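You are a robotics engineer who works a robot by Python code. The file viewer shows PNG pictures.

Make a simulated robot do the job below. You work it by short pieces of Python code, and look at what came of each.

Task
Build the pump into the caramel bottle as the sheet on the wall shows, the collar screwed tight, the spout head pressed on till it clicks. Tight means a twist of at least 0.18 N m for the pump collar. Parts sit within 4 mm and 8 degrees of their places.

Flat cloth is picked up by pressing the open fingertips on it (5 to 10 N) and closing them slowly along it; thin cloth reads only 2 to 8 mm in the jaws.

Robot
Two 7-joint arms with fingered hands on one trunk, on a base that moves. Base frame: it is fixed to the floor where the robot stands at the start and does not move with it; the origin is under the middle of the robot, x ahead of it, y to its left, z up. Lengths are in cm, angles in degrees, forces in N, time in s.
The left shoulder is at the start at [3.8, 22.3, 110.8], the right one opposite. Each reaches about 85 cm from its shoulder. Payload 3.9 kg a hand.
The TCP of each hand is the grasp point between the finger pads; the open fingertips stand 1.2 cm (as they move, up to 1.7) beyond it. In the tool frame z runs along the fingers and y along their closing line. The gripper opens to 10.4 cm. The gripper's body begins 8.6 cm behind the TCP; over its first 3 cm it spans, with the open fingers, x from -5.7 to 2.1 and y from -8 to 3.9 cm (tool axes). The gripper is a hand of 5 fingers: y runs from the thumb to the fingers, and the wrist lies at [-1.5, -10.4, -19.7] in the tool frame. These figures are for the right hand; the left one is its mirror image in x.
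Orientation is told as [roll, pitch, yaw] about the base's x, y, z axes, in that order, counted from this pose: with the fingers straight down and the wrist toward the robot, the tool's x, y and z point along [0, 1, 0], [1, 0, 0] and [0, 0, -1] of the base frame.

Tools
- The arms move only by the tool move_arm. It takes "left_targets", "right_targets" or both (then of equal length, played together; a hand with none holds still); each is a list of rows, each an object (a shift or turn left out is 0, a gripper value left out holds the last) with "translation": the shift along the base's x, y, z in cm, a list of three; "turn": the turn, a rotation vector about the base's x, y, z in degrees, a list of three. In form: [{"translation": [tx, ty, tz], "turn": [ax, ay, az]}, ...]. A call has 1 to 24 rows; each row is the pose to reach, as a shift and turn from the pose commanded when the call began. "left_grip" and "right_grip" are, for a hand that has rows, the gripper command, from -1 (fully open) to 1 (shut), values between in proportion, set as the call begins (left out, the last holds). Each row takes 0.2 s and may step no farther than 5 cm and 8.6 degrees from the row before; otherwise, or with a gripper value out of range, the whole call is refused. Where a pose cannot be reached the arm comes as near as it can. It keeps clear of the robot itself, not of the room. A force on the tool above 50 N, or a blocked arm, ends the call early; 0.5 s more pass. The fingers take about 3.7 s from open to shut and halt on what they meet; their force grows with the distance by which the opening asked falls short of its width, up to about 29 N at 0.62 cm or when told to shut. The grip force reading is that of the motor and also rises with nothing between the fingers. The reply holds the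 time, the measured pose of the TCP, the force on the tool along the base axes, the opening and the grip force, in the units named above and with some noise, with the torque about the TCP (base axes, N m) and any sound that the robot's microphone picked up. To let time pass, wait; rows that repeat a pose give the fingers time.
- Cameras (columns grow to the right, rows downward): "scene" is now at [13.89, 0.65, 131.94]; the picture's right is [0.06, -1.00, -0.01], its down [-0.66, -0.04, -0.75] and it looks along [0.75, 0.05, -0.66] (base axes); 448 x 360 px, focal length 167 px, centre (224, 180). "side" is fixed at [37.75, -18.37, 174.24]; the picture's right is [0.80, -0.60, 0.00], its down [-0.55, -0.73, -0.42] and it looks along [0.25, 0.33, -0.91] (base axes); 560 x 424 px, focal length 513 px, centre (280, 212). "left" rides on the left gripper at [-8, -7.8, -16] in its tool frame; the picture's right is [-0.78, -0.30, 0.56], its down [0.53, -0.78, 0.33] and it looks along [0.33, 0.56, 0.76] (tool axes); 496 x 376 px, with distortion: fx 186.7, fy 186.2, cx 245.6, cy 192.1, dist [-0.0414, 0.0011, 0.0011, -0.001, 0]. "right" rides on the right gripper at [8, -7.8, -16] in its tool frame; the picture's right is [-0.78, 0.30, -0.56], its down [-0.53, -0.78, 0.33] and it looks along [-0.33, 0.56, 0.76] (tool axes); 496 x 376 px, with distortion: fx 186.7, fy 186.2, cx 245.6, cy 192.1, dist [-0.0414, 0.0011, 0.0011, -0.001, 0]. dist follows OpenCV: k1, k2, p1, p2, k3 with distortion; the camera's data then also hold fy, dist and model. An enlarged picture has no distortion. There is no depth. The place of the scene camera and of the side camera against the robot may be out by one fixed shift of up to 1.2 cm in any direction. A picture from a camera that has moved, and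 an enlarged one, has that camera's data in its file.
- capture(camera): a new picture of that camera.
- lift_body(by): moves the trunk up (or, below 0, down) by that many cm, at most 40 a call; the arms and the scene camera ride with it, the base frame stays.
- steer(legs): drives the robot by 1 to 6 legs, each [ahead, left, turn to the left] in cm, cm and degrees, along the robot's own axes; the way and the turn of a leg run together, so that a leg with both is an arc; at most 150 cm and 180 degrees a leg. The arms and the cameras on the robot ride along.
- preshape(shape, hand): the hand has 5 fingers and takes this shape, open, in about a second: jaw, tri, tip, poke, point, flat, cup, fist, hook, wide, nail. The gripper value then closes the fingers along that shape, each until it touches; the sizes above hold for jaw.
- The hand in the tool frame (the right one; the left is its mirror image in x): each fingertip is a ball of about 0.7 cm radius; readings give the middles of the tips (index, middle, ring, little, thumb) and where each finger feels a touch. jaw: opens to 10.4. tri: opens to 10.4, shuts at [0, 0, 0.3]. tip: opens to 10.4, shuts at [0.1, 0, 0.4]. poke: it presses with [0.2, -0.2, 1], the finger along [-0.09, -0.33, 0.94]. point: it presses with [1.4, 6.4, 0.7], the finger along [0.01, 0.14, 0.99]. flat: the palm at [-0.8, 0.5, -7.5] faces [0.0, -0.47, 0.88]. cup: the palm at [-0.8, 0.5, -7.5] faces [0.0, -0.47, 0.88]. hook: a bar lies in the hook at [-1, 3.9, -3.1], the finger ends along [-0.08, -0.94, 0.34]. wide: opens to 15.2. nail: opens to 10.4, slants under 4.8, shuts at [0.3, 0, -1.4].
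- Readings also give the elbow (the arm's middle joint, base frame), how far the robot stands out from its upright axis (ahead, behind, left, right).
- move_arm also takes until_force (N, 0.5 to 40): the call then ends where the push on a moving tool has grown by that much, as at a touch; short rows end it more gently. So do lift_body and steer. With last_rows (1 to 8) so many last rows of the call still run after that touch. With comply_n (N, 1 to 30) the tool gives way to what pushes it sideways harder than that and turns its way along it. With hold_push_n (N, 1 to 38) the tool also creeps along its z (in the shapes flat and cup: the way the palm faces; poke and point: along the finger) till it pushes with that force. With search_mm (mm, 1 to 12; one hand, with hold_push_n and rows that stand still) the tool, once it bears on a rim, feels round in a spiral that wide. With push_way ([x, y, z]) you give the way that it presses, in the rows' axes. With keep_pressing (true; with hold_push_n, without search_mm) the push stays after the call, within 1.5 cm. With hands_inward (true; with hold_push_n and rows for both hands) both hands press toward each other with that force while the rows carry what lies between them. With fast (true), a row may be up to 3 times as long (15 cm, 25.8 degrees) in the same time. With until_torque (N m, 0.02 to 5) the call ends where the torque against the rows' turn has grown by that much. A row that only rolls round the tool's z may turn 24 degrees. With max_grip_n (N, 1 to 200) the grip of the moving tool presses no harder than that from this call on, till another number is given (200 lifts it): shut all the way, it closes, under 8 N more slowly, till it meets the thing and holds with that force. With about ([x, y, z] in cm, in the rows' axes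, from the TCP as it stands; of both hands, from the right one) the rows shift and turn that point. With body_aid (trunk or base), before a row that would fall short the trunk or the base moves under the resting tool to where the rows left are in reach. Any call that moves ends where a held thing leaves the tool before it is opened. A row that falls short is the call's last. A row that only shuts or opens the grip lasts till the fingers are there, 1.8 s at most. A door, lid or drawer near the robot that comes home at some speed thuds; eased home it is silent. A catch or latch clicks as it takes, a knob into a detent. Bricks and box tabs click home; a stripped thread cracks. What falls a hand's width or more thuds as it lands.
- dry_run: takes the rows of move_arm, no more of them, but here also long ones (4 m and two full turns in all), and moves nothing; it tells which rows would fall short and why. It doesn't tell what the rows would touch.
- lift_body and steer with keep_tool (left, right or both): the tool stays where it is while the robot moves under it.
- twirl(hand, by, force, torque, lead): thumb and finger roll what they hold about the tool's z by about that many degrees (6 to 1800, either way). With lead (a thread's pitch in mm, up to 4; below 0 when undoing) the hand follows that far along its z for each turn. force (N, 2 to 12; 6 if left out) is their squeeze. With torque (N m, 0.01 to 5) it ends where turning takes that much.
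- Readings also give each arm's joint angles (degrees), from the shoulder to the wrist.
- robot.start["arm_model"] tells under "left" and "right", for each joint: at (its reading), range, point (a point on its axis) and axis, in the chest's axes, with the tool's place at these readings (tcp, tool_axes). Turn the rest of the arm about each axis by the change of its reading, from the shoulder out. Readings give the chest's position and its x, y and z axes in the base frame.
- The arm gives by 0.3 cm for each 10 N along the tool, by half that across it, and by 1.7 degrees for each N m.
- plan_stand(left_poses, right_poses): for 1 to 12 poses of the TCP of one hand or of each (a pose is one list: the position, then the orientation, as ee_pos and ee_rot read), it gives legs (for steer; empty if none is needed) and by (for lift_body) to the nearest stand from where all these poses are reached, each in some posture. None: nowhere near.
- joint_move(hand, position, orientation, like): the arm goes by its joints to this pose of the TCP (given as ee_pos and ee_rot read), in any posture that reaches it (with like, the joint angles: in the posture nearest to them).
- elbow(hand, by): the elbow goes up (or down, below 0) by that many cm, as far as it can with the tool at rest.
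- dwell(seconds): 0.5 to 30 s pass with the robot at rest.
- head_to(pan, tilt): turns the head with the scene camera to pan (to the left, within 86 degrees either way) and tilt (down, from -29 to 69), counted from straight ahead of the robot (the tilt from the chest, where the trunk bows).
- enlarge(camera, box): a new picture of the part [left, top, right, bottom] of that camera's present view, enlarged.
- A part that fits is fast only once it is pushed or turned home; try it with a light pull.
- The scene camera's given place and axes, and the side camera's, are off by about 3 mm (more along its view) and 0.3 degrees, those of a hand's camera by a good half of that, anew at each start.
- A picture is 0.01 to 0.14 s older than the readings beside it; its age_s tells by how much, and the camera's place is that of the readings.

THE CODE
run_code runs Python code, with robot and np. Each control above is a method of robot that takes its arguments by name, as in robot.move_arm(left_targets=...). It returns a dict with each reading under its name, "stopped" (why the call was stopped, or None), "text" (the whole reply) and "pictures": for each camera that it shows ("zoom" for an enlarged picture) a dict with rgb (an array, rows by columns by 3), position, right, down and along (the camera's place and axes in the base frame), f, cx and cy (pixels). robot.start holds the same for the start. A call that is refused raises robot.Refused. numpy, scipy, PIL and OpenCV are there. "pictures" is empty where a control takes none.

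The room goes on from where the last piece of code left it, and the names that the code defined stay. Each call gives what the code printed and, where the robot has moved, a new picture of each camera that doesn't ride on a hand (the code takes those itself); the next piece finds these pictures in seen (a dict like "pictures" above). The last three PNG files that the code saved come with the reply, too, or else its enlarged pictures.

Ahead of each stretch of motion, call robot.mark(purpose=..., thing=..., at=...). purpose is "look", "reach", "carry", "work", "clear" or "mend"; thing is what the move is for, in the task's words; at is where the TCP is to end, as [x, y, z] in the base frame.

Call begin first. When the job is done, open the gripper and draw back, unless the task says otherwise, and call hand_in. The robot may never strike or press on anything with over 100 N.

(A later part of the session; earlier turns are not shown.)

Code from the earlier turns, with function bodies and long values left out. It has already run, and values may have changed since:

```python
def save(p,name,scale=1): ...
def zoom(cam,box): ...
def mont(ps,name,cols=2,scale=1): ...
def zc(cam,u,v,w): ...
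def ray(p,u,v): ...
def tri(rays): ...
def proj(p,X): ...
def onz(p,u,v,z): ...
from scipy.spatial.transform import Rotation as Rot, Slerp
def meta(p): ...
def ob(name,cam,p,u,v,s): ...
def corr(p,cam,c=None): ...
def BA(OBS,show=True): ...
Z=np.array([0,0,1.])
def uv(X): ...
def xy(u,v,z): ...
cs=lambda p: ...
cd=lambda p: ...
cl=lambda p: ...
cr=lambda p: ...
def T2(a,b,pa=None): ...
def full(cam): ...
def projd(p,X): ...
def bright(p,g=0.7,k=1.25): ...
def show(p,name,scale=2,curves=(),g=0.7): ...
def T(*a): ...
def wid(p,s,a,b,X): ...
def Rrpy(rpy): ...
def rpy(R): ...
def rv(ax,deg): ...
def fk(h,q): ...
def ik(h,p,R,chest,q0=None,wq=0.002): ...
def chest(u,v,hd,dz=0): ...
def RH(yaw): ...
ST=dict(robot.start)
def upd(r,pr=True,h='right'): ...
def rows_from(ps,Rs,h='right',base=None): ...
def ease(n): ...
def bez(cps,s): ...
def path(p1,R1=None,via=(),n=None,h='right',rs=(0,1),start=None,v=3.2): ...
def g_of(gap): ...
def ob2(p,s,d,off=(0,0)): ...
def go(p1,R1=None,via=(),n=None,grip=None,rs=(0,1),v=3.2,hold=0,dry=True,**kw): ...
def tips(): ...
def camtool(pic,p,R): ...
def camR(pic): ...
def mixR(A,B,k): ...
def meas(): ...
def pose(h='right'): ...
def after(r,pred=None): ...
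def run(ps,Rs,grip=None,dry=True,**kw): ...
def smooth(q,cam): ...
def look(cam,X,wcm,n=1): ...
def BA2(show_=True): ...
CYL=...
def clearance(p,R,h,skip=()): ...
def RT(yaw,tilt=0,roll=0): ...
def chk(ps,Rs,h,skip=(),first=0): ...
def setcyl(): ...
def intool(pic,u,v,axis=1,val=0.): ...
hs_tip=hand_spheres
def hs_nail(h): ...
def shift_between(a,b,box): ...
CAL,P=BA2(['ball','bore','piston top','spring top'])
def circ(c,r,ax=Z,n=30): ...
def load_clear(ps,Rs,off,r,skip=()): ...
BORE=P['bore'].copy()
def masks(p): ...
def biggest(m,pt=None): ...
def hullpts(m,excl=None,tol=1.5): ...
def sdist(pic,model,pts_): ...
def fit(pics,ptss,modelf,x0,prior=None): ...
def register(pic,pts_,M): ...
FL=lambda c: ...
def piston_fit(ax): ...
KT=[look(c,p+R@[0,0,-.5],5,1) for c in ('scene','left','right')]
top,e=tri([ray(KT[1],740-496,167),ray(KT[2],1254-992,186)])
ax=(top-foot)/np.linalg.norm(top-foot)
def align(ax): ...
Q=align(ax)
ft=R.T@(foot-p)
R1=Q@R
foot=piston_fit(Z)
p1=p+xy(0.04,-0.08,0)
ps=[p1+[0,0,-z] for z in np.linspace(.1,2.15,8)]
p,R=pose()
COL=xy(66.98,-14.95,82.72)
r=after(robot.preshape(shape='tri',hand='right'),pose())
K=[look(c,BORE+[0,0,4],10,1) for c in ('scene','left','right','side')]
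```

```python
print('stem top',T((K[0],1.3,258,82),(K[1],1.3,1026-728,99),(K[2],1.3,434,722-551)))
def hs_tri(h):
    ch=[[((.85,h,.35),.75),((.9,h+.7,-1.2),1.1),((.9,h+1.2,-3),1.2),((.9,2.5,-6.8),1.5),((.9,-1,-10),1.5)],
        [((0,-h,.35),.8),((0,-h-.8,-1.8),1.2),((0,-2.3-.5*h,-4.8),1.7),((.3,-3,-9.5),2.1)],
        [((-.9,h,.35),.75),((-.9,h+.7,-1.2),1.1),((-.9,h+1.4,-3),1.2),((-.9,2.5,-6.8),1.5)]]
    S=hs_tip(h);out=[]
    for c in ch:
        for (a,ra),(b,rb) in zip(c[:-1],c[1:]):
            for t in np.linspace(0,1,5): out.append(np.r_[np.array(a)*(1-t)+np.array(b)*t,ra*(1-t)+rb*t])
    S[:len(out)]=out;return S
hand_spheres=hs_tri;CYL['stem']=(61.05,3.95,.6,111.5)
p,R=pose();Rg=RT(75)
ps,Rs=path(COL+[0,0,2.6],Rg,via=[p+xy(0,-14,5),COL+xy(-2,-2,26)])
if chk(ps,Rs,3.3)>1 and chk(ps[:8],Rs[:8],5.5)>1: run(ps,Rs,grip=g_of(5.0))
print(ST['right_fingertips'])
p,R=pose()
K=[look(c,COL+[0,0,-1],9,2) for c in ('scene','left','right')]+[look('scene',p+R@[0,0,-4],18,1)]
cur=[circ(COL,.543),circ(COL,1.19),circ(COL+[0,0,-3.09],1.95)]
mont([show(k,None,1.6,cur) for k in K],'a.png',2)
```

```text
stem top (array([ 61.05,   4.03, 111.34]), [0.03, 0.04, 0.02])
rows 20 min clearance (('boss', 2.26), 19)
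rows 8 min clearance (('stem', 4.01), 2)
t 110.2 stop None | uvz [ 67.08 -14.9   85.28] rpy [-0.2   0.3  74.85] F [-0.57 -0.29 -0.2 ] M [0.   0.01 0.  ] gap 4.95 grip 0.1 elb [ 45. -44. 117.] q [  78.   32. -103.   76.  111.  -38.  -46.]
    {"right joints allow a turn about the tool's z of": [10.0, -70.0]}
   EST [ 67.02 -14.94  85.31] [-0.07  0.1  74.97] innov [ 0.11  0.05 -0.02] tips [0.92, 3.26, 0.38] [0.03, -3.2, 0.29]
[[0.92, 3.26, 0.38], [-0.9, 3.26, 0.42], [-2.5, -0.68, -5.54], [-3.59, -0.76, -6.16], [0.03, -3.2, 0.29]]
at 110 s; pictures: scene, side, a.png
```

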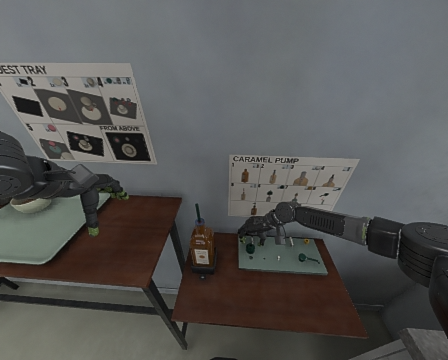

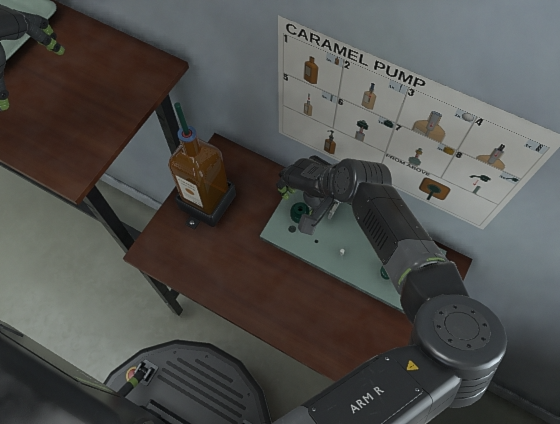

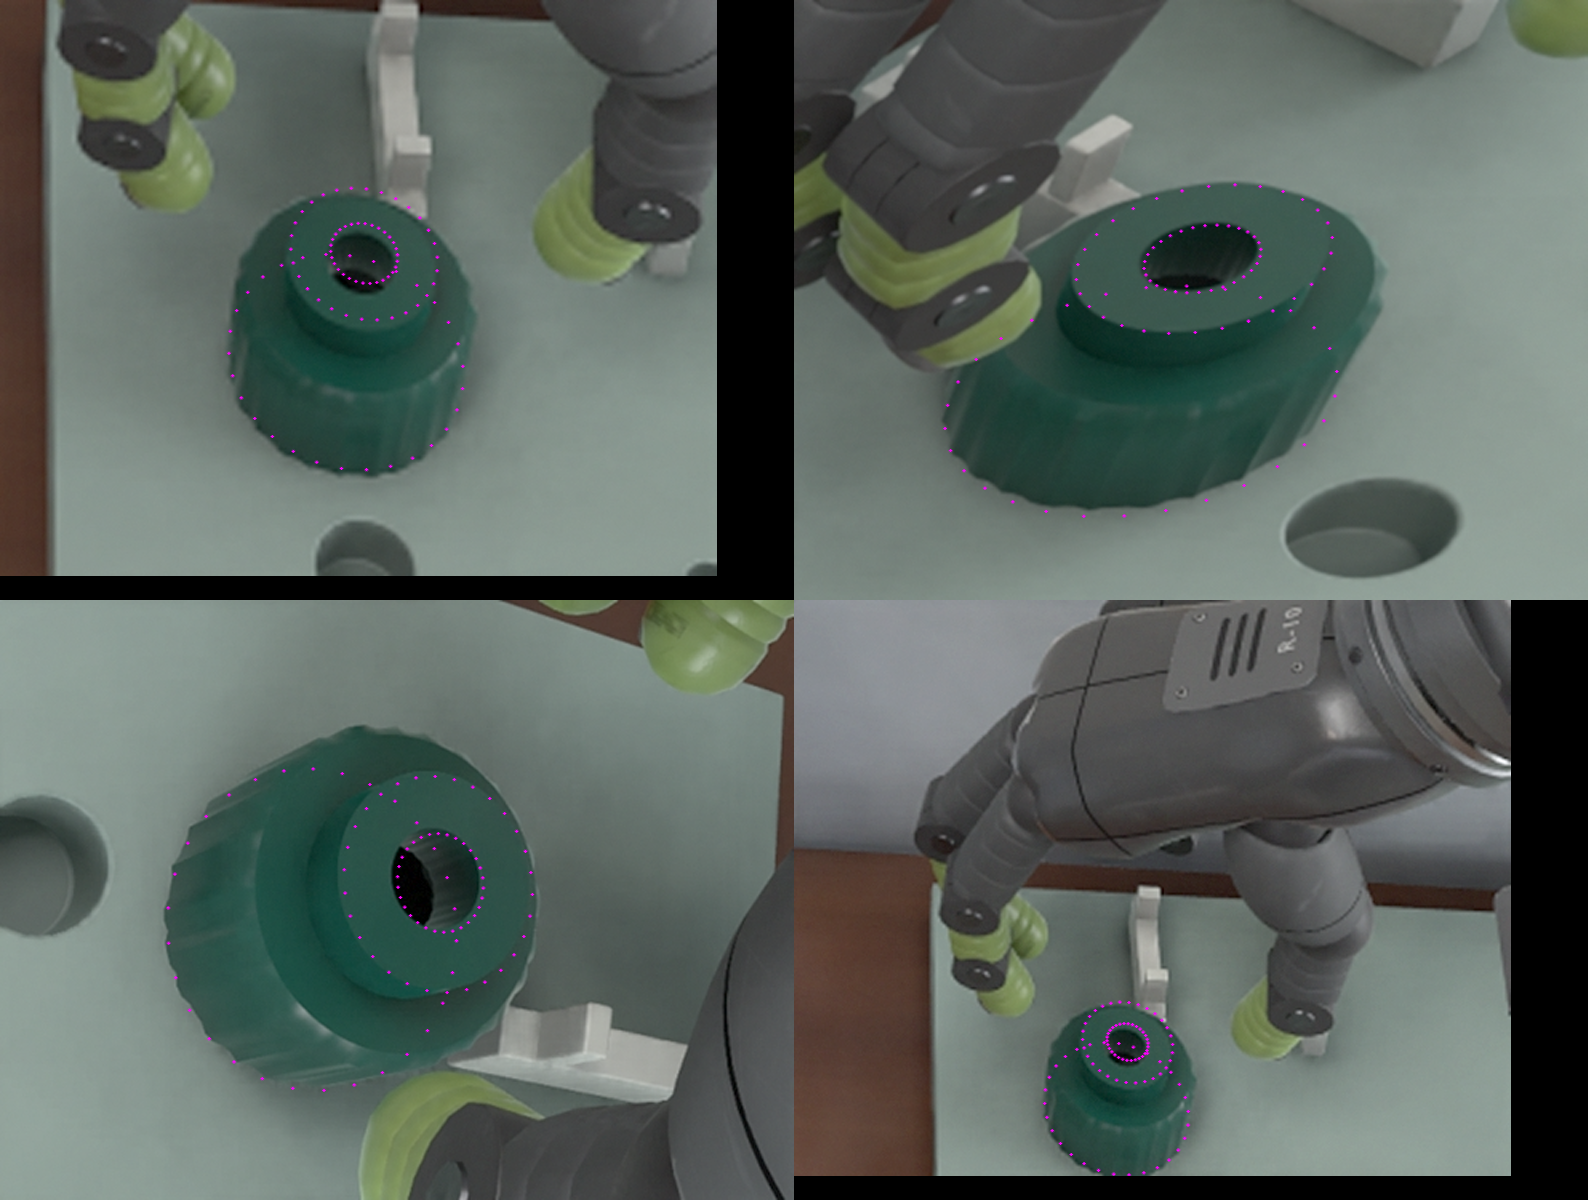

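```python
COL=onz(K[2],435.5/1.6,(880-600)/1.6,82.64);print(uv(COL))
Rg=RT(75)
pg=np.r_[COL[:2],81.03]-Rg@[0.02,.08,.35]
print(clearance(pg,Rg,3.25,skip=('collar','boss')))
go(pg,Rg,n=5,until_force=4)
p,R=pose()
run([p]*3,[R]*3,grip=1,max_grip_n=20)
p,R=pose();H0=look('right',p+R@[0,0,0],8,1);print(ST['right_fingertips'])
if 3<ST['right_finger_gap']<4.2 and ST['right_grip_force']>5:
    robot.mark(purpose='carry',thing='pump collar',at=(BORE+[0,0,0.5]).tolist())
    go(p+xy(-.3,0,3.5),R,n=5)
p,R=pose();H1=look('right',p+R@[0,0,0],8,1)
cur=[circ(p+R@[.02,.08,z],r) for z,r in ((-1.26,.543),(-1.26,1.19),(1.75,1.95))]
HL=look('left',p,10,1);HS=look('scene',p,10,1)
mont([show(H0,None,1.6),show(H1,None,1.6,cur),show(HL,None,1.6,cur),show(HS,None,1.6,cur)],'a.png')
```

```text
[ 66.95 -14.91  82.64]
[('cr01', 2.13), ('cr00', 2.6), ('cr02', 2.68)]
t 112.2 stop None | uvz [ 67.01 -15.02  81.23] rpy [ 0.1  -0.1  74.85] F [-0.37 -0.82 -0.3 ] M [-0.03  0.03  0.01] gap 4.95 grip 0.0 elb [ 45. -43. 114.] q [  72.   30. -101.   71.  111.  -37.  -51.]
    {"right joints allow a turn about the tool's z of": [10.0, -60.0]}
   EST [ 66.97 -15.01  81.33] [ 0.02 -0.01 74.96] innov [ 0.07 -0.04 -0.16] tips [0.92, 3.26, 0.38] [0.03, -3.2, 0.29]
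t 114.1 stop None | uvz [ 67.01 -15.03  81.23] rpy [ 0.1  -0.1  74.85] F [0.07 0.41 0.2 ] M [0.   0.01 0.  ] gap 3.09 grip 17.0 elb [ 45. -43. 114.] q [  72.   30. -101.   71.  111.  -37.  -51.]
    {'left_mean force': [0.06, 0.06, 0.02], 'right_mean force': [-0.09, -0.15, -0.09], 'right_touch': [[0.59, 1.78, 0.42], [-0.73, 1.68, 0.36], None, None, [0.17, -1.93, 0.26]], "right joints allow a turn about the tool's z of": [10.0, -60.0]}
   EST [ 66.98 -15.02  81.3 ] [ 0.03 -0.02 74.93] innov [ 0.04 -0.04 -0.11] tips [0.89, 2.17, 0.45] [0.01, -2.45, 0.33]
[[0.89, 2.17, 0.45], [-0.85, 2.04, 0.43], [-2.45, -0.7, -6.29], [-3.57, -0.7, -6.82], [0.01, -2.45, 0.33]]
t 115.6 stop None | uvz [ 66.45 -15.13  84.7 ] rpy [ 0.1  -0.1  74.85] F [ 0.32 -0.25  0.4 ] M [-0.05  0.01  0.01] gap 2.95 grip 20.0 elb [ 45. -45. 116.] q [  77.   33. -103.   77.  111.  -37.  -46.]
    {'right_touch': [[0.63, 1.84, 0.39], [-0.78, 1.7, 0.33], None, None, [0.16, -1.9, 0.24]], "right joints allow a turn about the tool's z of": [10.0, -70.0]}
   EST [ 66.65 -15.06  84.78] [ 0.04 -0.04 74.91] innov [-0.09 -0.14 -0.05] tips [0.89, 2.17, 0.45] [0.01, -2.45, 0.33]
at 116 s; pictures: scene, side, a.png
```

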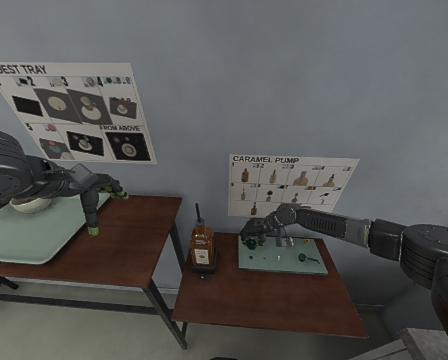

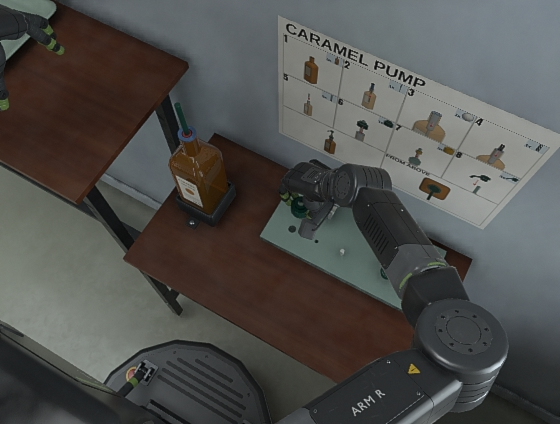

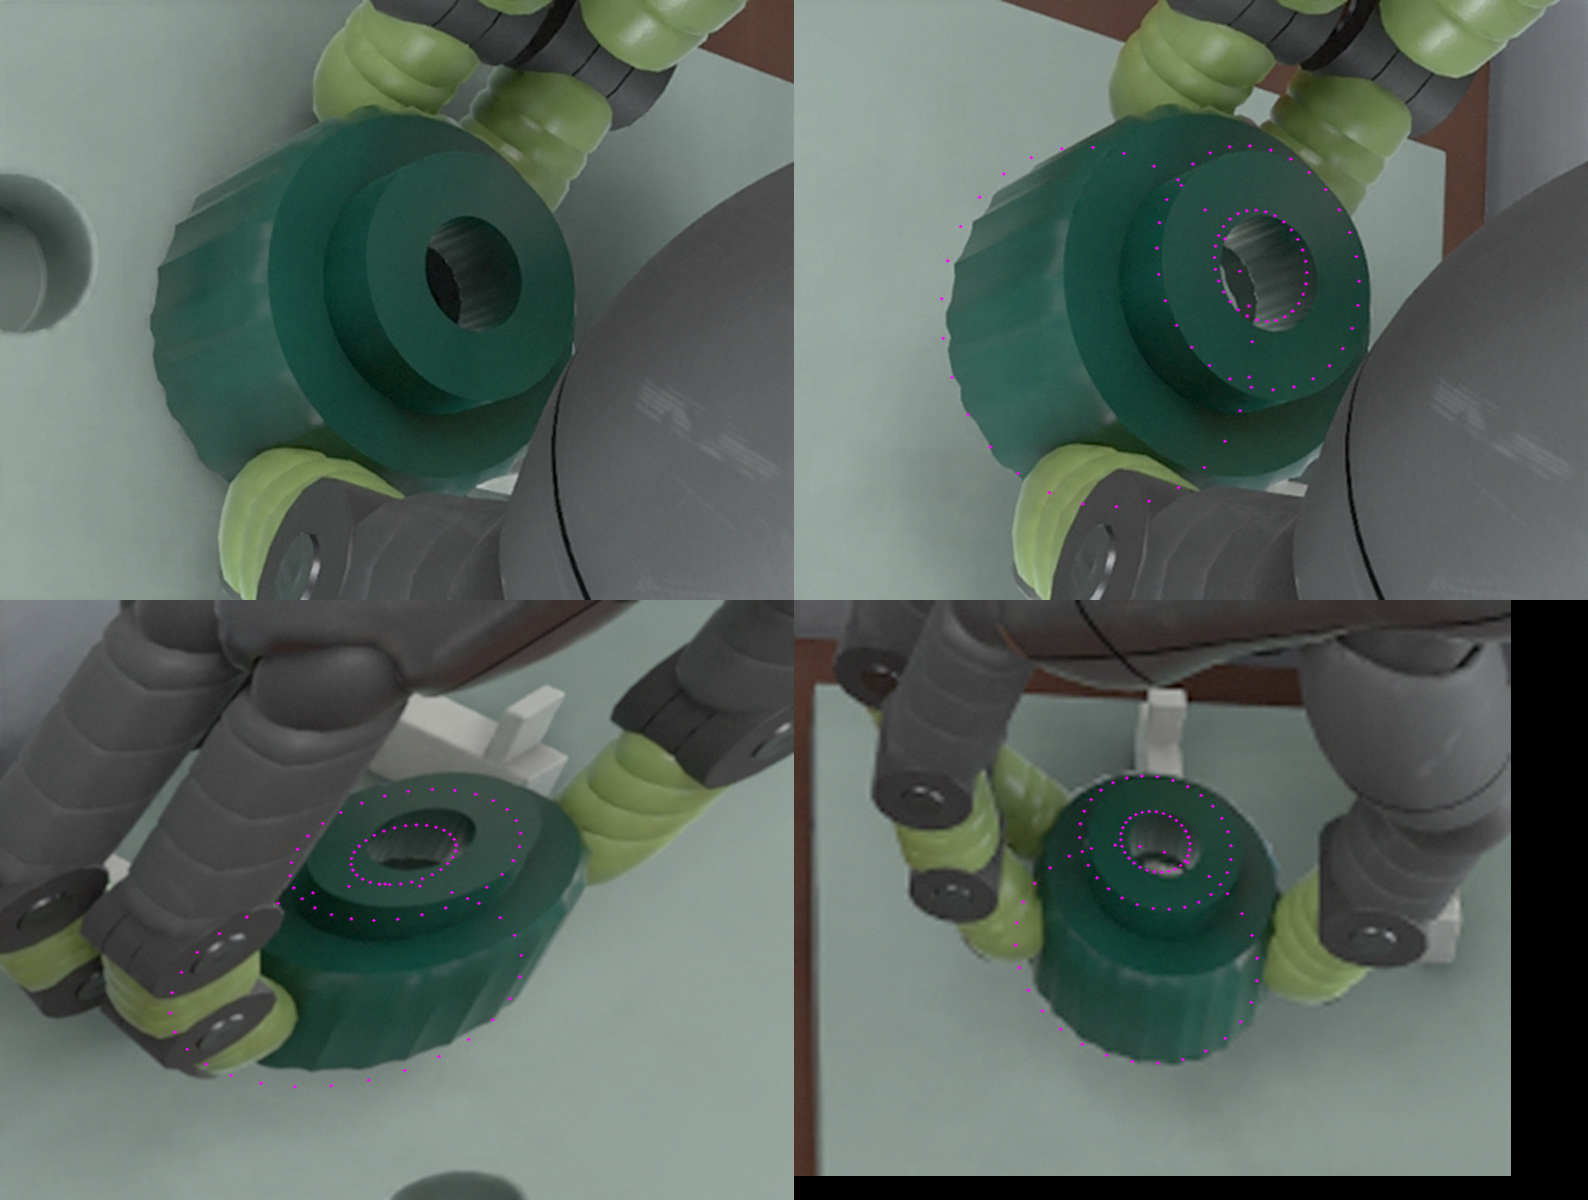

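```python
p,R=pose()
X,e=tri([ray(H1,(1268.5-794)/1.6,273/1.6),ray(HL,422/1.6,(839-600)/1.6),ray(HS,(1165-794)/1.6,(845-600)/1.6)]);print(R.T@(X-p),e)
for z in (-1.25,-1.35,-1.45): print(intool(H1,(1268.5-794)/1.6,273/1.6,2,z))
CT=intool(H1,(1268.5-794)/1.6,273/1.6,2,-1.37)
CYL.pop('collar');CYL.pop('boss')
STEM=xy(61.05,4.03,111.36)
for yaw in (75,90,105):
    Rg=RT(yaw);pg=STEM+[0,0,3.0+.7]-Rg@CT
    ps,Rs=path(pg,Rg,via=[p+xy(-3,0,16),p+xy(-6,3,35),pg+xy(0,-4,3)],rs=(.3,1))
    print(yaw,len(ps),robot.dry_run(right_targets=rows_from(ps,Rs))['text'][:300])
    load_clear(ps,Rs,[0,0,1.7],2)
    q=BORE+[0,0,.3]
    ys=list(range(yaw,-75,-20))
    print(robot.dry_run(right_targets=rows_from(ps[3::4]+[pg]+[q]*len(ys),Rs[3::4]+[Rg]+[RT(y) for y in ys]))['text'][:600],len(ps[3::4])+1,ys)
```

```text
[ 0.06 -0.07 -1.45] [0.03, 0.05, 0.08]
[-0.09  0.05 -1.25]
[-0.03  0.   -1.35]
[ 0.02 -0.05 -1.45]
75 23 every row is in reach
right fingertips at the last pose, as now bent (base frame): [[52.7, 30.6, 113.3], [54.6, 30.8, 113.3], [56.5, 28.6, 120.2], [57.7, 28.6, 120.7], [54.4, 26.2, 113.4]]
load clearance (np.float64(0.49), 'stem', 22)
every row is in reach
right fingertips at the last pose, as now bent (base frame): [[56.3, 27.5, 103.7], [55.0, 26.2, 103.7], [52.1, 26.6, 110.6], [51.2, 25.9, 111.1], [52.2, 29.9, 103.8]] 6 [75, 55, 35, 15, -5, -25, -45, -65]
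90 23 every row is in reach
right fingertips at the last pose, as now bent (base frame): [[52.3, 30.2, 113.3], [54.0, 30.9, 113.3], [56.4, 29.2, 120.2], [57.6, 29.5, 120.7], [55.0, 26.3, 113.4]]
load clearance (np.float64(0.49), 'stem', 22)
every row is in reach
right fingertips at the last pose, as now bent (base frame): [[56.2, 27.3, 103.7], [54.8, 26.1, 103.7], [52.0, 26.8, 110.6], [51.0, 26.1, 111.1], [52.4, 30.0, 103.8]] 6 [90, 70, 50, 30, 10, -10, -30, -50, -70]
105 23 every row is in reach
right fingertips at the last pose, as now bent (base frame): [[51.9, 29.7, 113.3], [53.4, 30.8, 113.3], [56.2, 29.8, 120.2], [57.2, 30.4, 120.7], [55.5, 26.7, 113.4]]
load clearance (np.float64(0.49), 'stem', 22)
every row is in reach
right fingertips at the last pose, as now bent (base frame): [[56.4, 27.9, 103.7], [55.3, 26.3, 103.7], [52.4, 26.3, 110.6], [51.6, 25.4, 111.1], [52.0, 29.5, 103.8]] 6 [105, 85, 65, 45, 25, 5, -15, -35, -55]
at 116 s; pictures: scene, side
```

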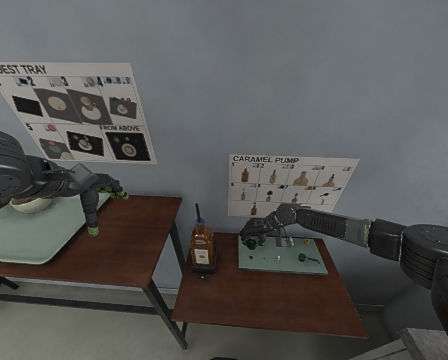

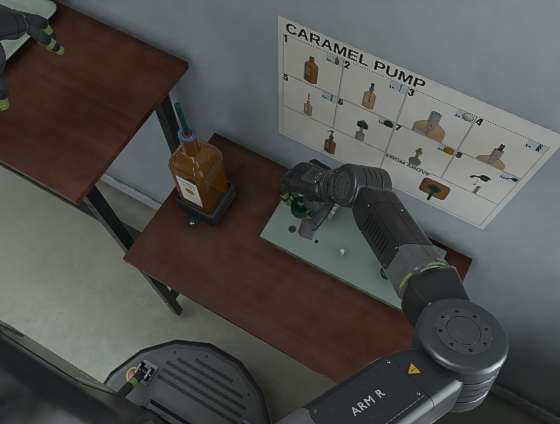

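```python
CT=np.array([0.01,-0.04,-1.42])
Rg=RT(100);pg=STEM+[0,0,3.0+1.0]-Rg@CT
ps,Rs=path(pg,Rg,via=[p+xy(-3,0,16),p+xy(-6,2,37),pg+xy(0,-4,4)],rs=(.35,1))
if load_clear(ps,Rs,[0,0,1.7],2)>.6 and chk(ps,Rs,2.4)>.8: run(ps,Rs)
p,R=pose()
K=[look(c,STEM+[0,0,1],8,2) for c in ('scene','left','right','side')]
cur=[circ(p+R@(CT+[0,0,z]),r) for z,r in ((0,.543),(0,1.19),(3.0,1.95))]+[circ(STEM,.42),circ(STEM+xy(0,-.06,-3),.49)]
mont([show(k,None,1.5,cur) for k in K],'a.png',2)
```

```text
load clearance (np.float64(0.74), 'stem', 23)
rows 24 min clearance (('stem', 1.88), 23)
t 121.3 stop None | uvz [ 60.95   4.06 113.91] rpy [ 0.2  -0.1  99.85] F [0.01 0.76 0.5 ] M [ 0.01 -0.01 -0.01] gap 2.89 grip 20.0 elb [ 49. -32. 131.] q [103.  10. -91.  73. 125. -66. -40.]
    {'right_touch': [[0.71, 1.86, 0.44], [-0.51, 1.75, 0.41], None, None, [0.14, -1.88, 0.26]], "right joints allow a turn about the tool's z of": [120.0, -60.0]}
   EST [ 61.01   4.06 113.94] [ 0.04 -0.02 99.97] innov [-0.16 -0.05  0.01] tips [0.87, 2.06, 0.32] [0.12, -2.41, 0.34]
at 121 s; pictures: scene, side, a.png
```

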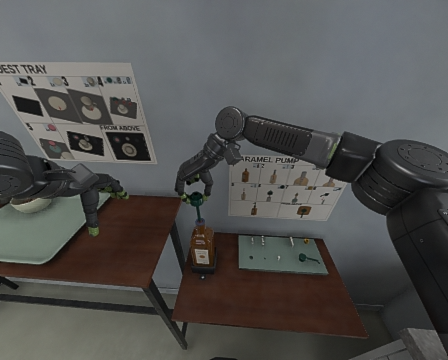

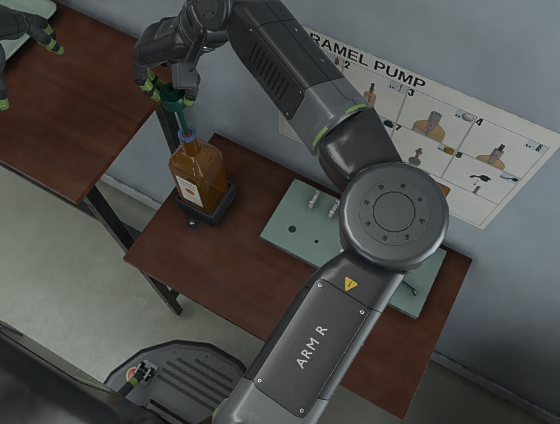

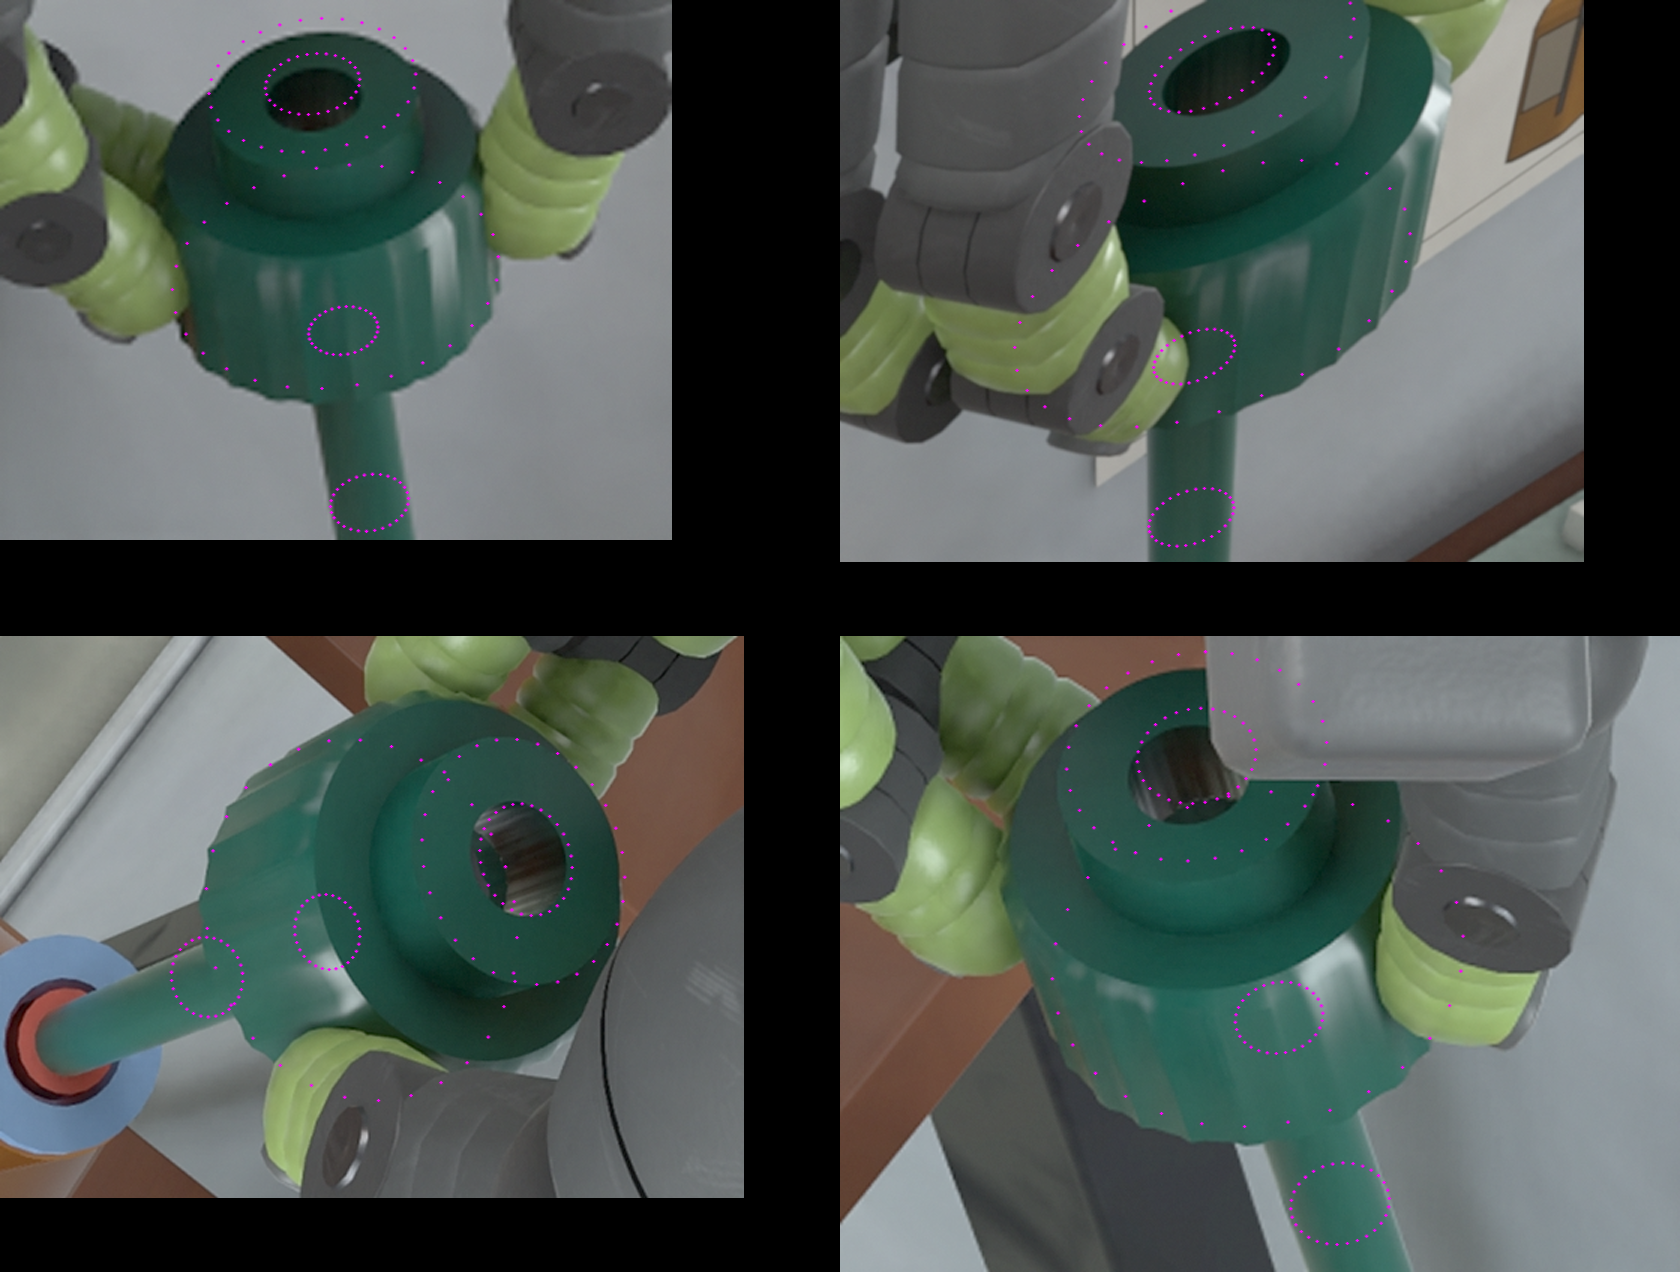

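```python
h,e=T((K[0],1.5,314,100),(K[1],1.5,1226.5-840,71),(K[3],1.5,1189-840,774-636));print(h,e)
d=uv(STEM)-h;print(d);assert np.hypot(d[0],d[1])<.35
p,R=pose()
p1=p+xy(d[0],d[1],0)
zs=[.4,1.2,2.0,2.4,2.7,3.0,3.3,3.7,4.2,4.7]
run([p1+[0,0,-z] for z in zs],[R]*len(zs),until_force=2.5)
p,R=pose()
K=[look(c,STEM+[0,0,-1],7,1) for c in ('scene','left','right','side')]
mont([show(k,None,1.2) for k in K],'a.png',2)
```

```text
[ 60.81   3.97 115.34] [0.04, 0.04, 0.01]
[ 0.24  0.06 -3.98]
t 124.0 stop None | uvz [ 61.09   4.09 109.19] rpy [ 0.2  -0.1  99.85] F [-0.04 -0.09 -0.1 ] M [-0.01  0.01 -0.02] gap 2.86 grip 19.8 elb [ 49. -32. 128.] q [100.  10. -94.  75. 123. -61. -42.]
    {'right_touch': [[0.62, 1.82, 0.37], [-0.56, 1.76, 0.4], None, None, [0.12, -1.86, 0.25]], "right joints allow a turn about the tool's z of": [120.0, -60.0]}
   EST [ 61.21   4.11 109.22] [ 0.08 -0.03 99.94] innov [-0.14 -0.03 -0.07] tips [0.87, 2.06, 0.32] [-0.02, -2.4, 0.27]
at 124 s; pictures: scene, side, a.png
```

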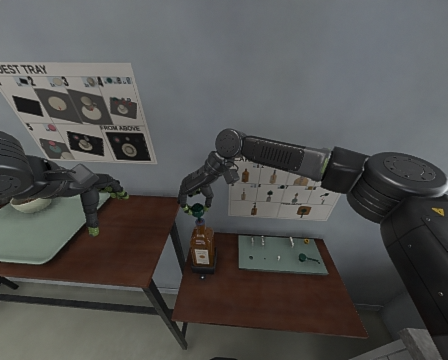

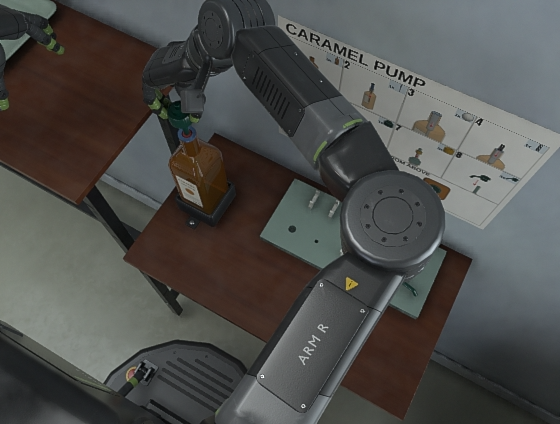

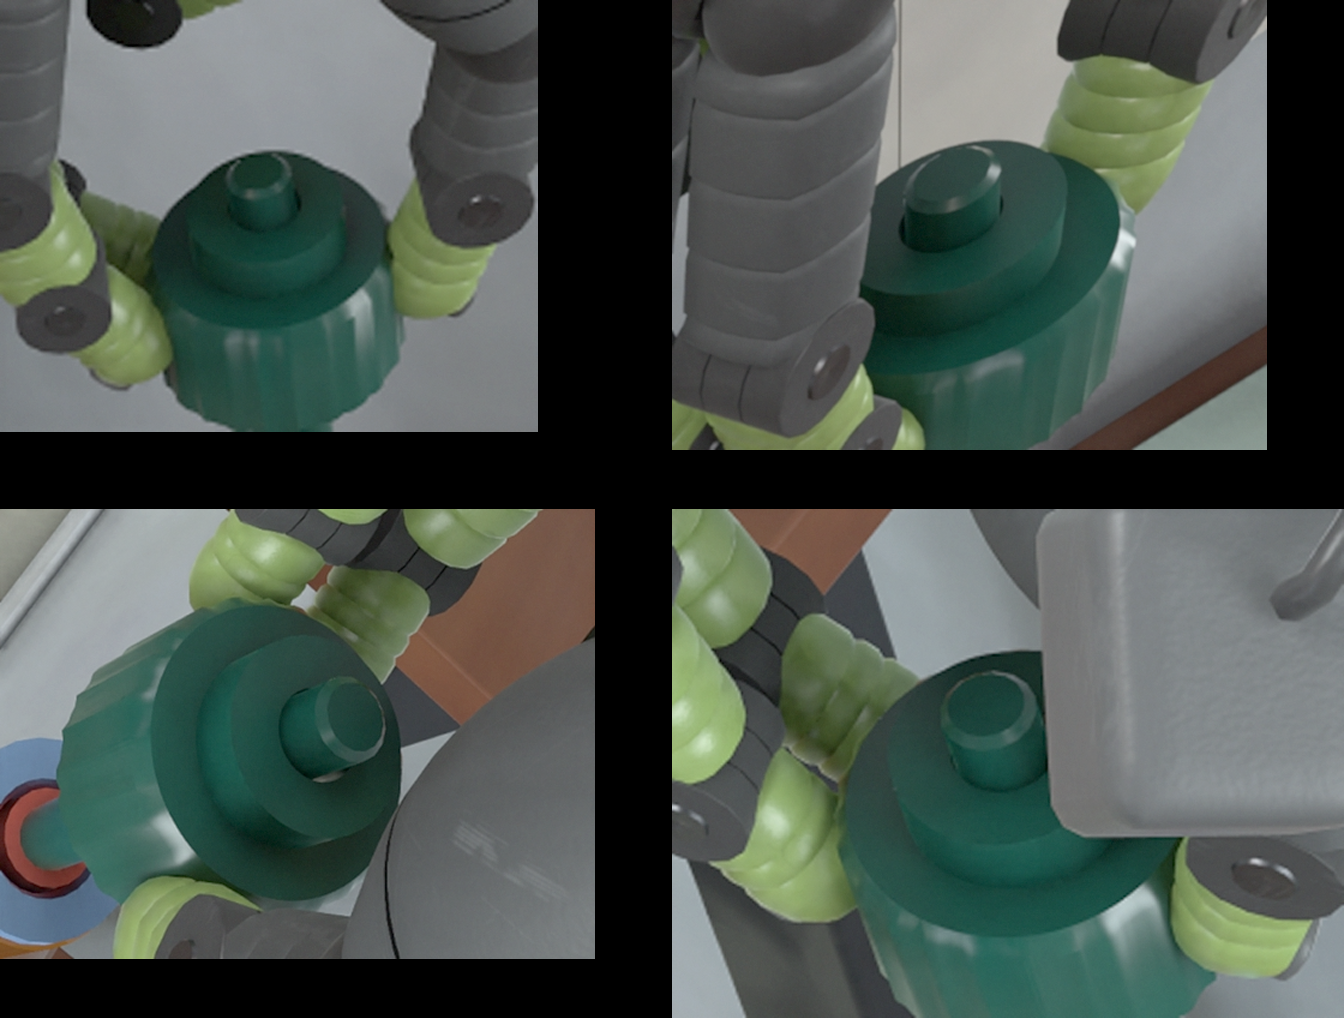

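```python
NECK=P['neck'].copy();print(uv(NECK),uv(BORE))
p,R=pose()
d=(NECK+BORE)/2-STEM;d[2]=0
zs=[.5,1.3,2.2,3.0,3.5,3.9,4.2,4.5,4.8,5.1,5.4,5.7,6.0]
ps=[p+d*min(1,z/3.0)+[0,0,-z] for z in zs]
run(ps,[R]*len(zs),until_force=3)
p,R=pose()
K=[look(c,BORE+[0,0,1.5],9,1) for c in ('scene','left','right','side')]
cur=[circ(np.r_[NECK[:2],p[2]+1.42],1.19),circ(np.r_[NECK[:2],p[2]+1.42-3],1.95)]
mont([show(k,None,1.4,cur) for k in K],'a.png',2)
```

```text
[ 60.98   3.73 103.46] [ 60.99   3.77 103.79]
t 127.2 stop stopped in row 11 (right hand): the force on the tool changed by as much as was asked; the commanded pose now lies on the row's line, as far along as the tool got | uvz [ 61.1    3.91 104.2 ] rpy [ 0.2  -0.2  99.85] F [ 0.69 -0.42  0.7 ] M [0.01 0.03 0.02] gap 2.86 grip 20.1 elb [ 49. -33. 126.] q [ 94.  11. -95.  76. 119. -58. -43.]
    {'right_touch': [[0.73, 1.72, 0.46], [-0.71, 1.7, 0.37], None, None, [0.06, -1.9, 0.26]], "right joints allow a turn about the tool's z of": [150.0, -70.0], 'stopped in row 11 (right hand)': "the force on the tool changed by as much as was asked; the commanded pose now lies on the row's line, as far along as the tool got"}
   EST [ 61.07   3.84 104.29] [ 0.13 -0.16 99.83] innov [-0.07  0.01  1.07] tips [0.87, 2.23, 0.37] [0.1, -2.34, 0.34]
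at 127 s; pictures: scene, side, a.png
```

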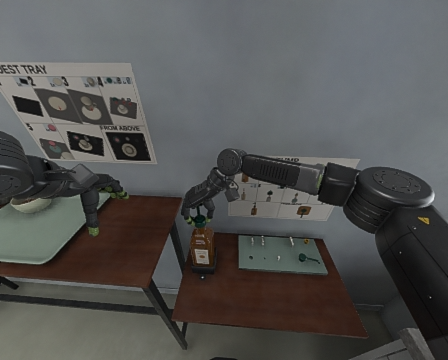

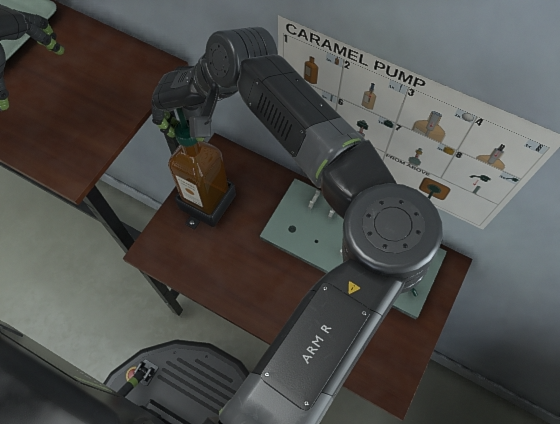

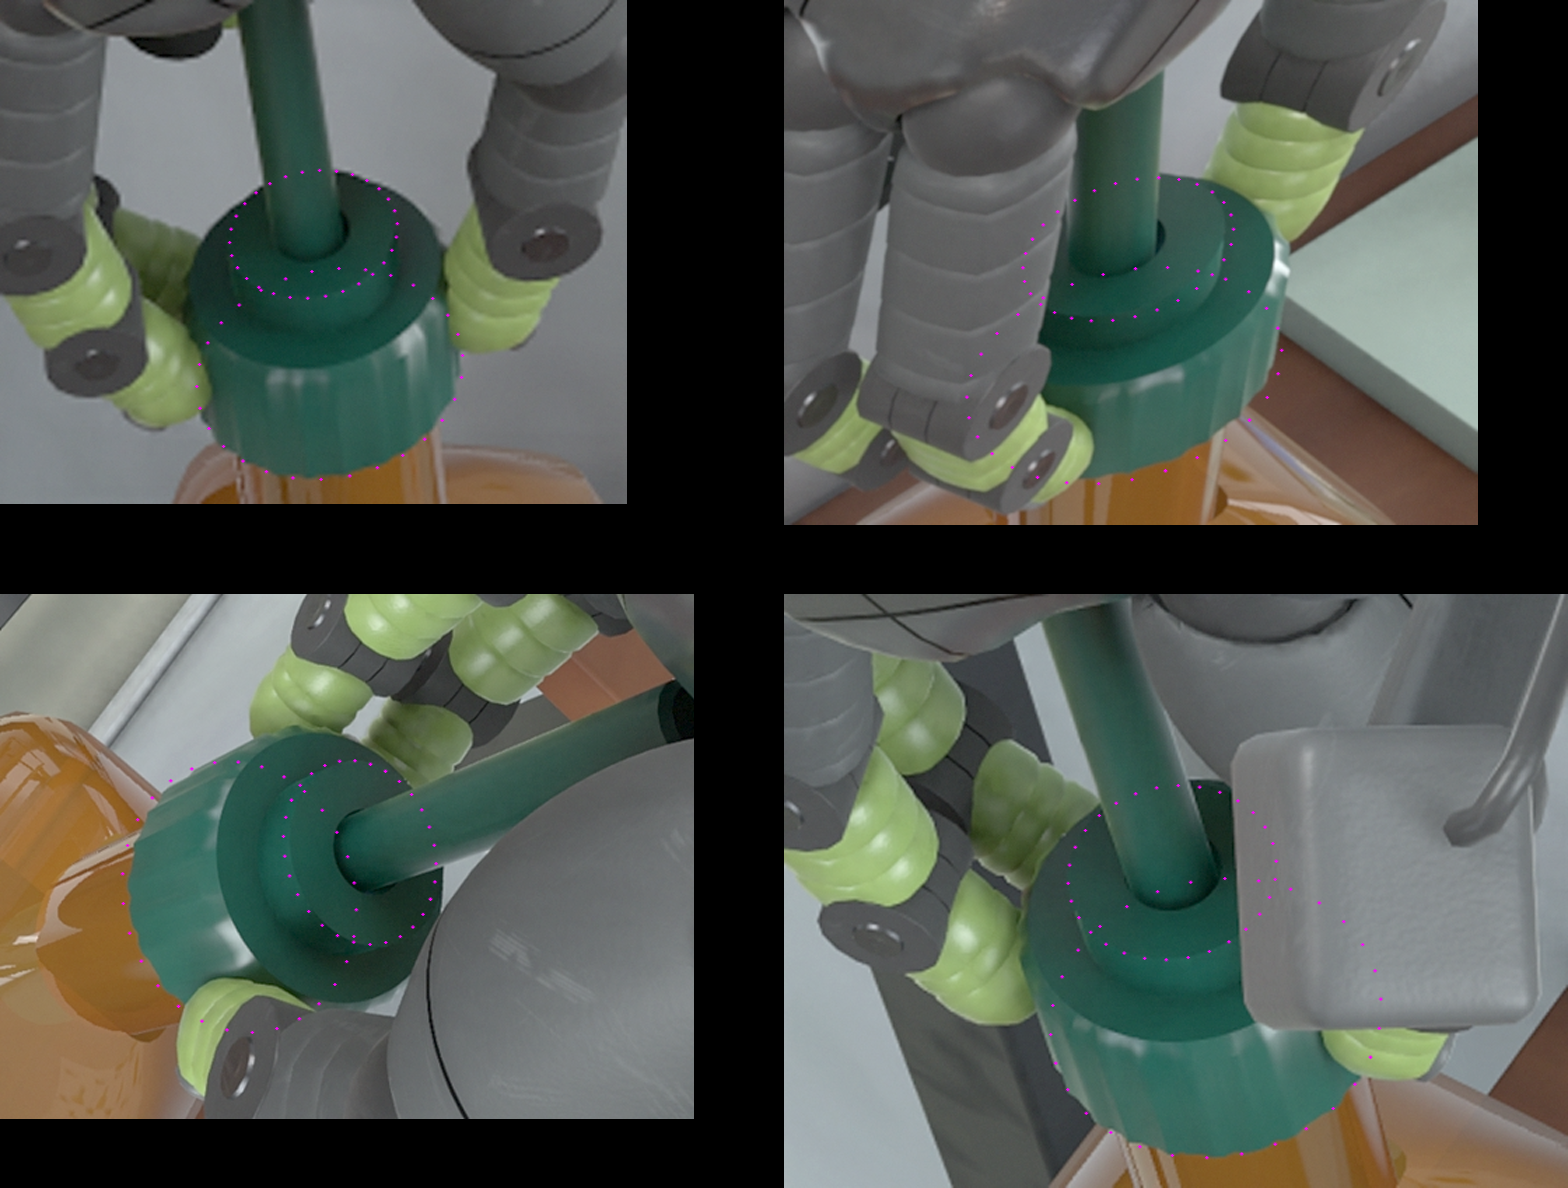

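```python
p,R=pose()
X=np.r_[NECK[:2],111.36]
HR=look('right',X,6,2)
grid=[np.array([p+R@[0,y,z] for y in (-.5,0,.5) for z in np.arange(-9,-5.9,.5)]),circ(X,.42)]
show(HR,'a.png',2,grid,g=.5);print(R.T@(X-p))
```

```text
[ 0.13 -0.07 -7.07]
at 127 s; pictures: a.png
```

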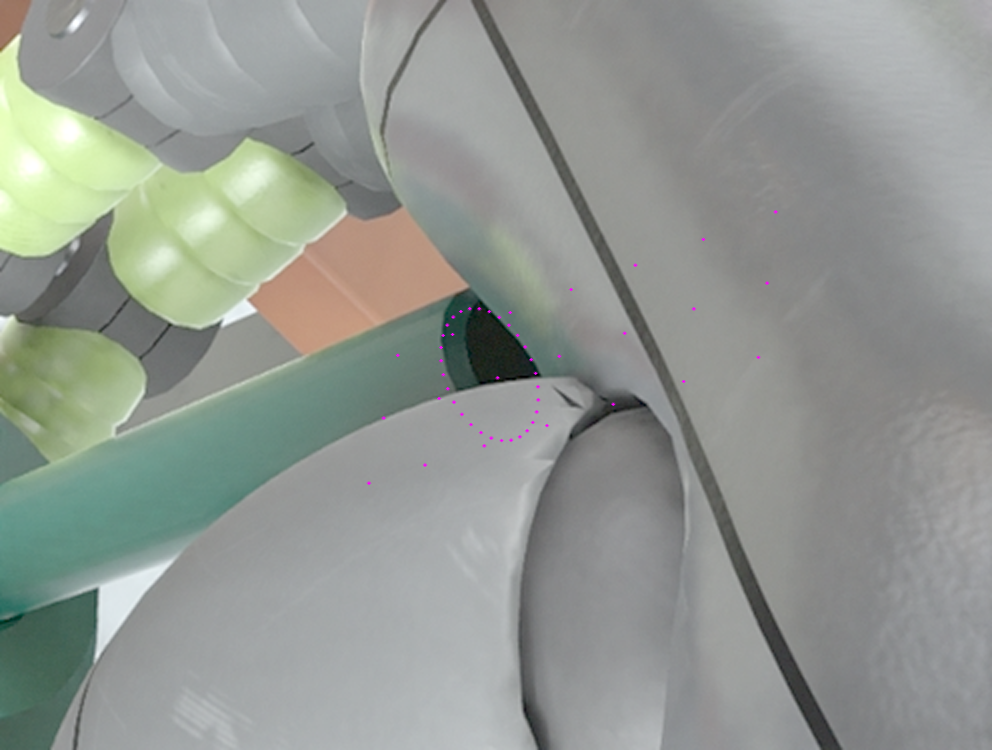

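```python
robot.mark(purpose='work',thing='pump collar',at=(BORE+[0,0,0]).tolist())
def turn(deg,step=8.,dz=0.,grip=None,easein=True,**kw):
    p,R=pose();n=int(np.ceil(abs(deg)/step))
    a=np.linspace(0,1,n+1)[1:]
    return run([p+[0,0,dz*t] for t in a],[rv(Z,deg*t)@R for t in a],grip=grip,**kw)
def collar_look(name='a.png'):
    p,R=pose()
    K=[look(c,BORE+[0,0,1.0],9,1) for c in ('scene','left','right','side')]
    cur=[circ(np.r_[NECK[:2],p[2]+1.42],1.19),circ(np.r_[NECK[:2],p[2]+1.42-3],1.95)]
    mont([show(k,None,1.0,cur) for k in K],name,2);return K
r=turn(-70,7.8,hold_push_n=3,until_torque=0.15)
K=collar_look()
```

```text
t 129.4 stop None | uvz [ 61.09   3.82 104.2 ] rpy [ 0.2  -0.2  30.15] F [ 0.19 -1.29  2.1 ] M [0.04 0.   0.  ] gap 2.85 grip 19.8 elb [ 48. -30. 136.] q [ 114.    6. -115.   99.   72.  -48.   76.]
    {'right_touch': [[0.73, 1.82, 0.53], [-0.71, 1.67, 0.38], None, None, [0.06, -1.83, 0.3]], "right joints allow a turn about the tool's z of": [110.0, -140.0]}
   EST [ 61.13   3.76 104.2 ] [ 0.21 -0.17 30.12] innov None tips [0.91, 2.08, 0.4] [-0.04, -2.45, 0.31]
at 129 s; pictures: scene, side, a.png
```

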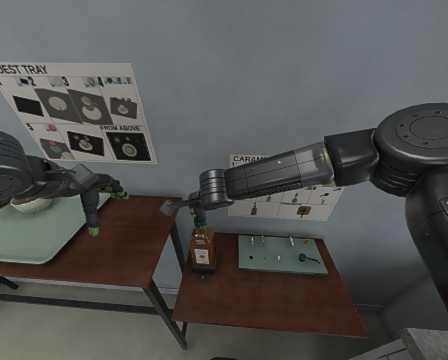

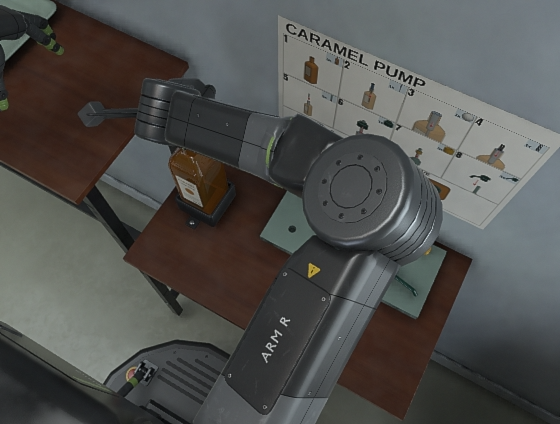

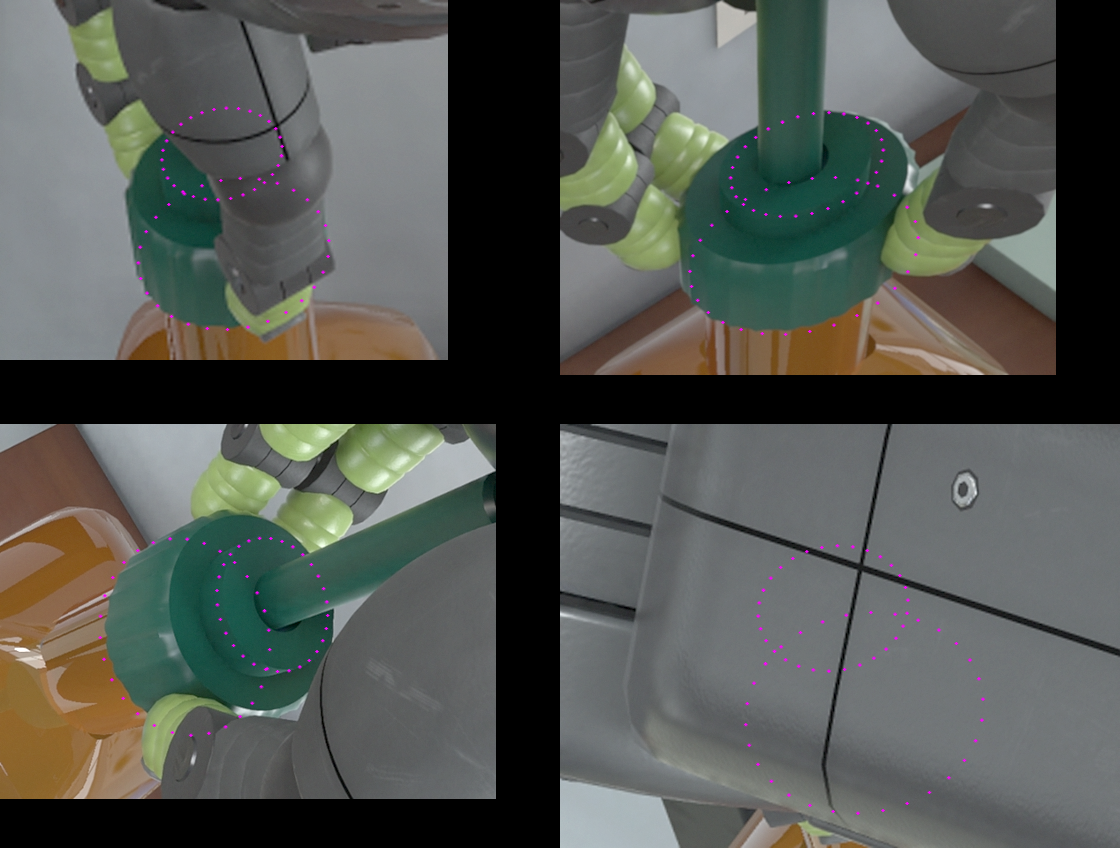

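```python
def turn(deg,step=8.,d=(0,0,0),grip=None,**kw):
    p,R=pose();n=int(np.ceil(abs(deg)/step))
    a=np.linspace(0,1,n+1)[1:]
    return run([p+np.array(d)*t for t in a],[rv(Z,deg*t)@R for t in a],grip=grip,**kw)
r=turn(-78,7.8,d=xy(-.08,-.03,0),hold_push_n=3,until_torque=0.15)
K=collar_look()
```

```text
t 131.9 stop None | uvz [ 61.04   3.84 104.09] rpy [  0.2   -0.2  -48.25] F [ 0.32 -1.24  1.9 ] M [-0.09  0.01  0.03] gap 2.86 grip 20.0 elb [ 46. -18. 133.] q [ 110.  -16. -112.   74.   90.  -95.  133.]
    {'right_touch': [[0.62, 1.76, 0.35], [-0.71, 1.69, 0.43], None, None, [-0.03, -1.94, 0.34]], "right joints allow a turn about the tool's z of": [30.0, -220.0]}
   EST [ 61.09   3.83 104.14] [  0.25  -0.16 -48.26] innov None tips [0.9, 2.15, 0.44] [-0.04, -2.45, 0.31]
at 132 s; pictures: scene, side, a.png
```

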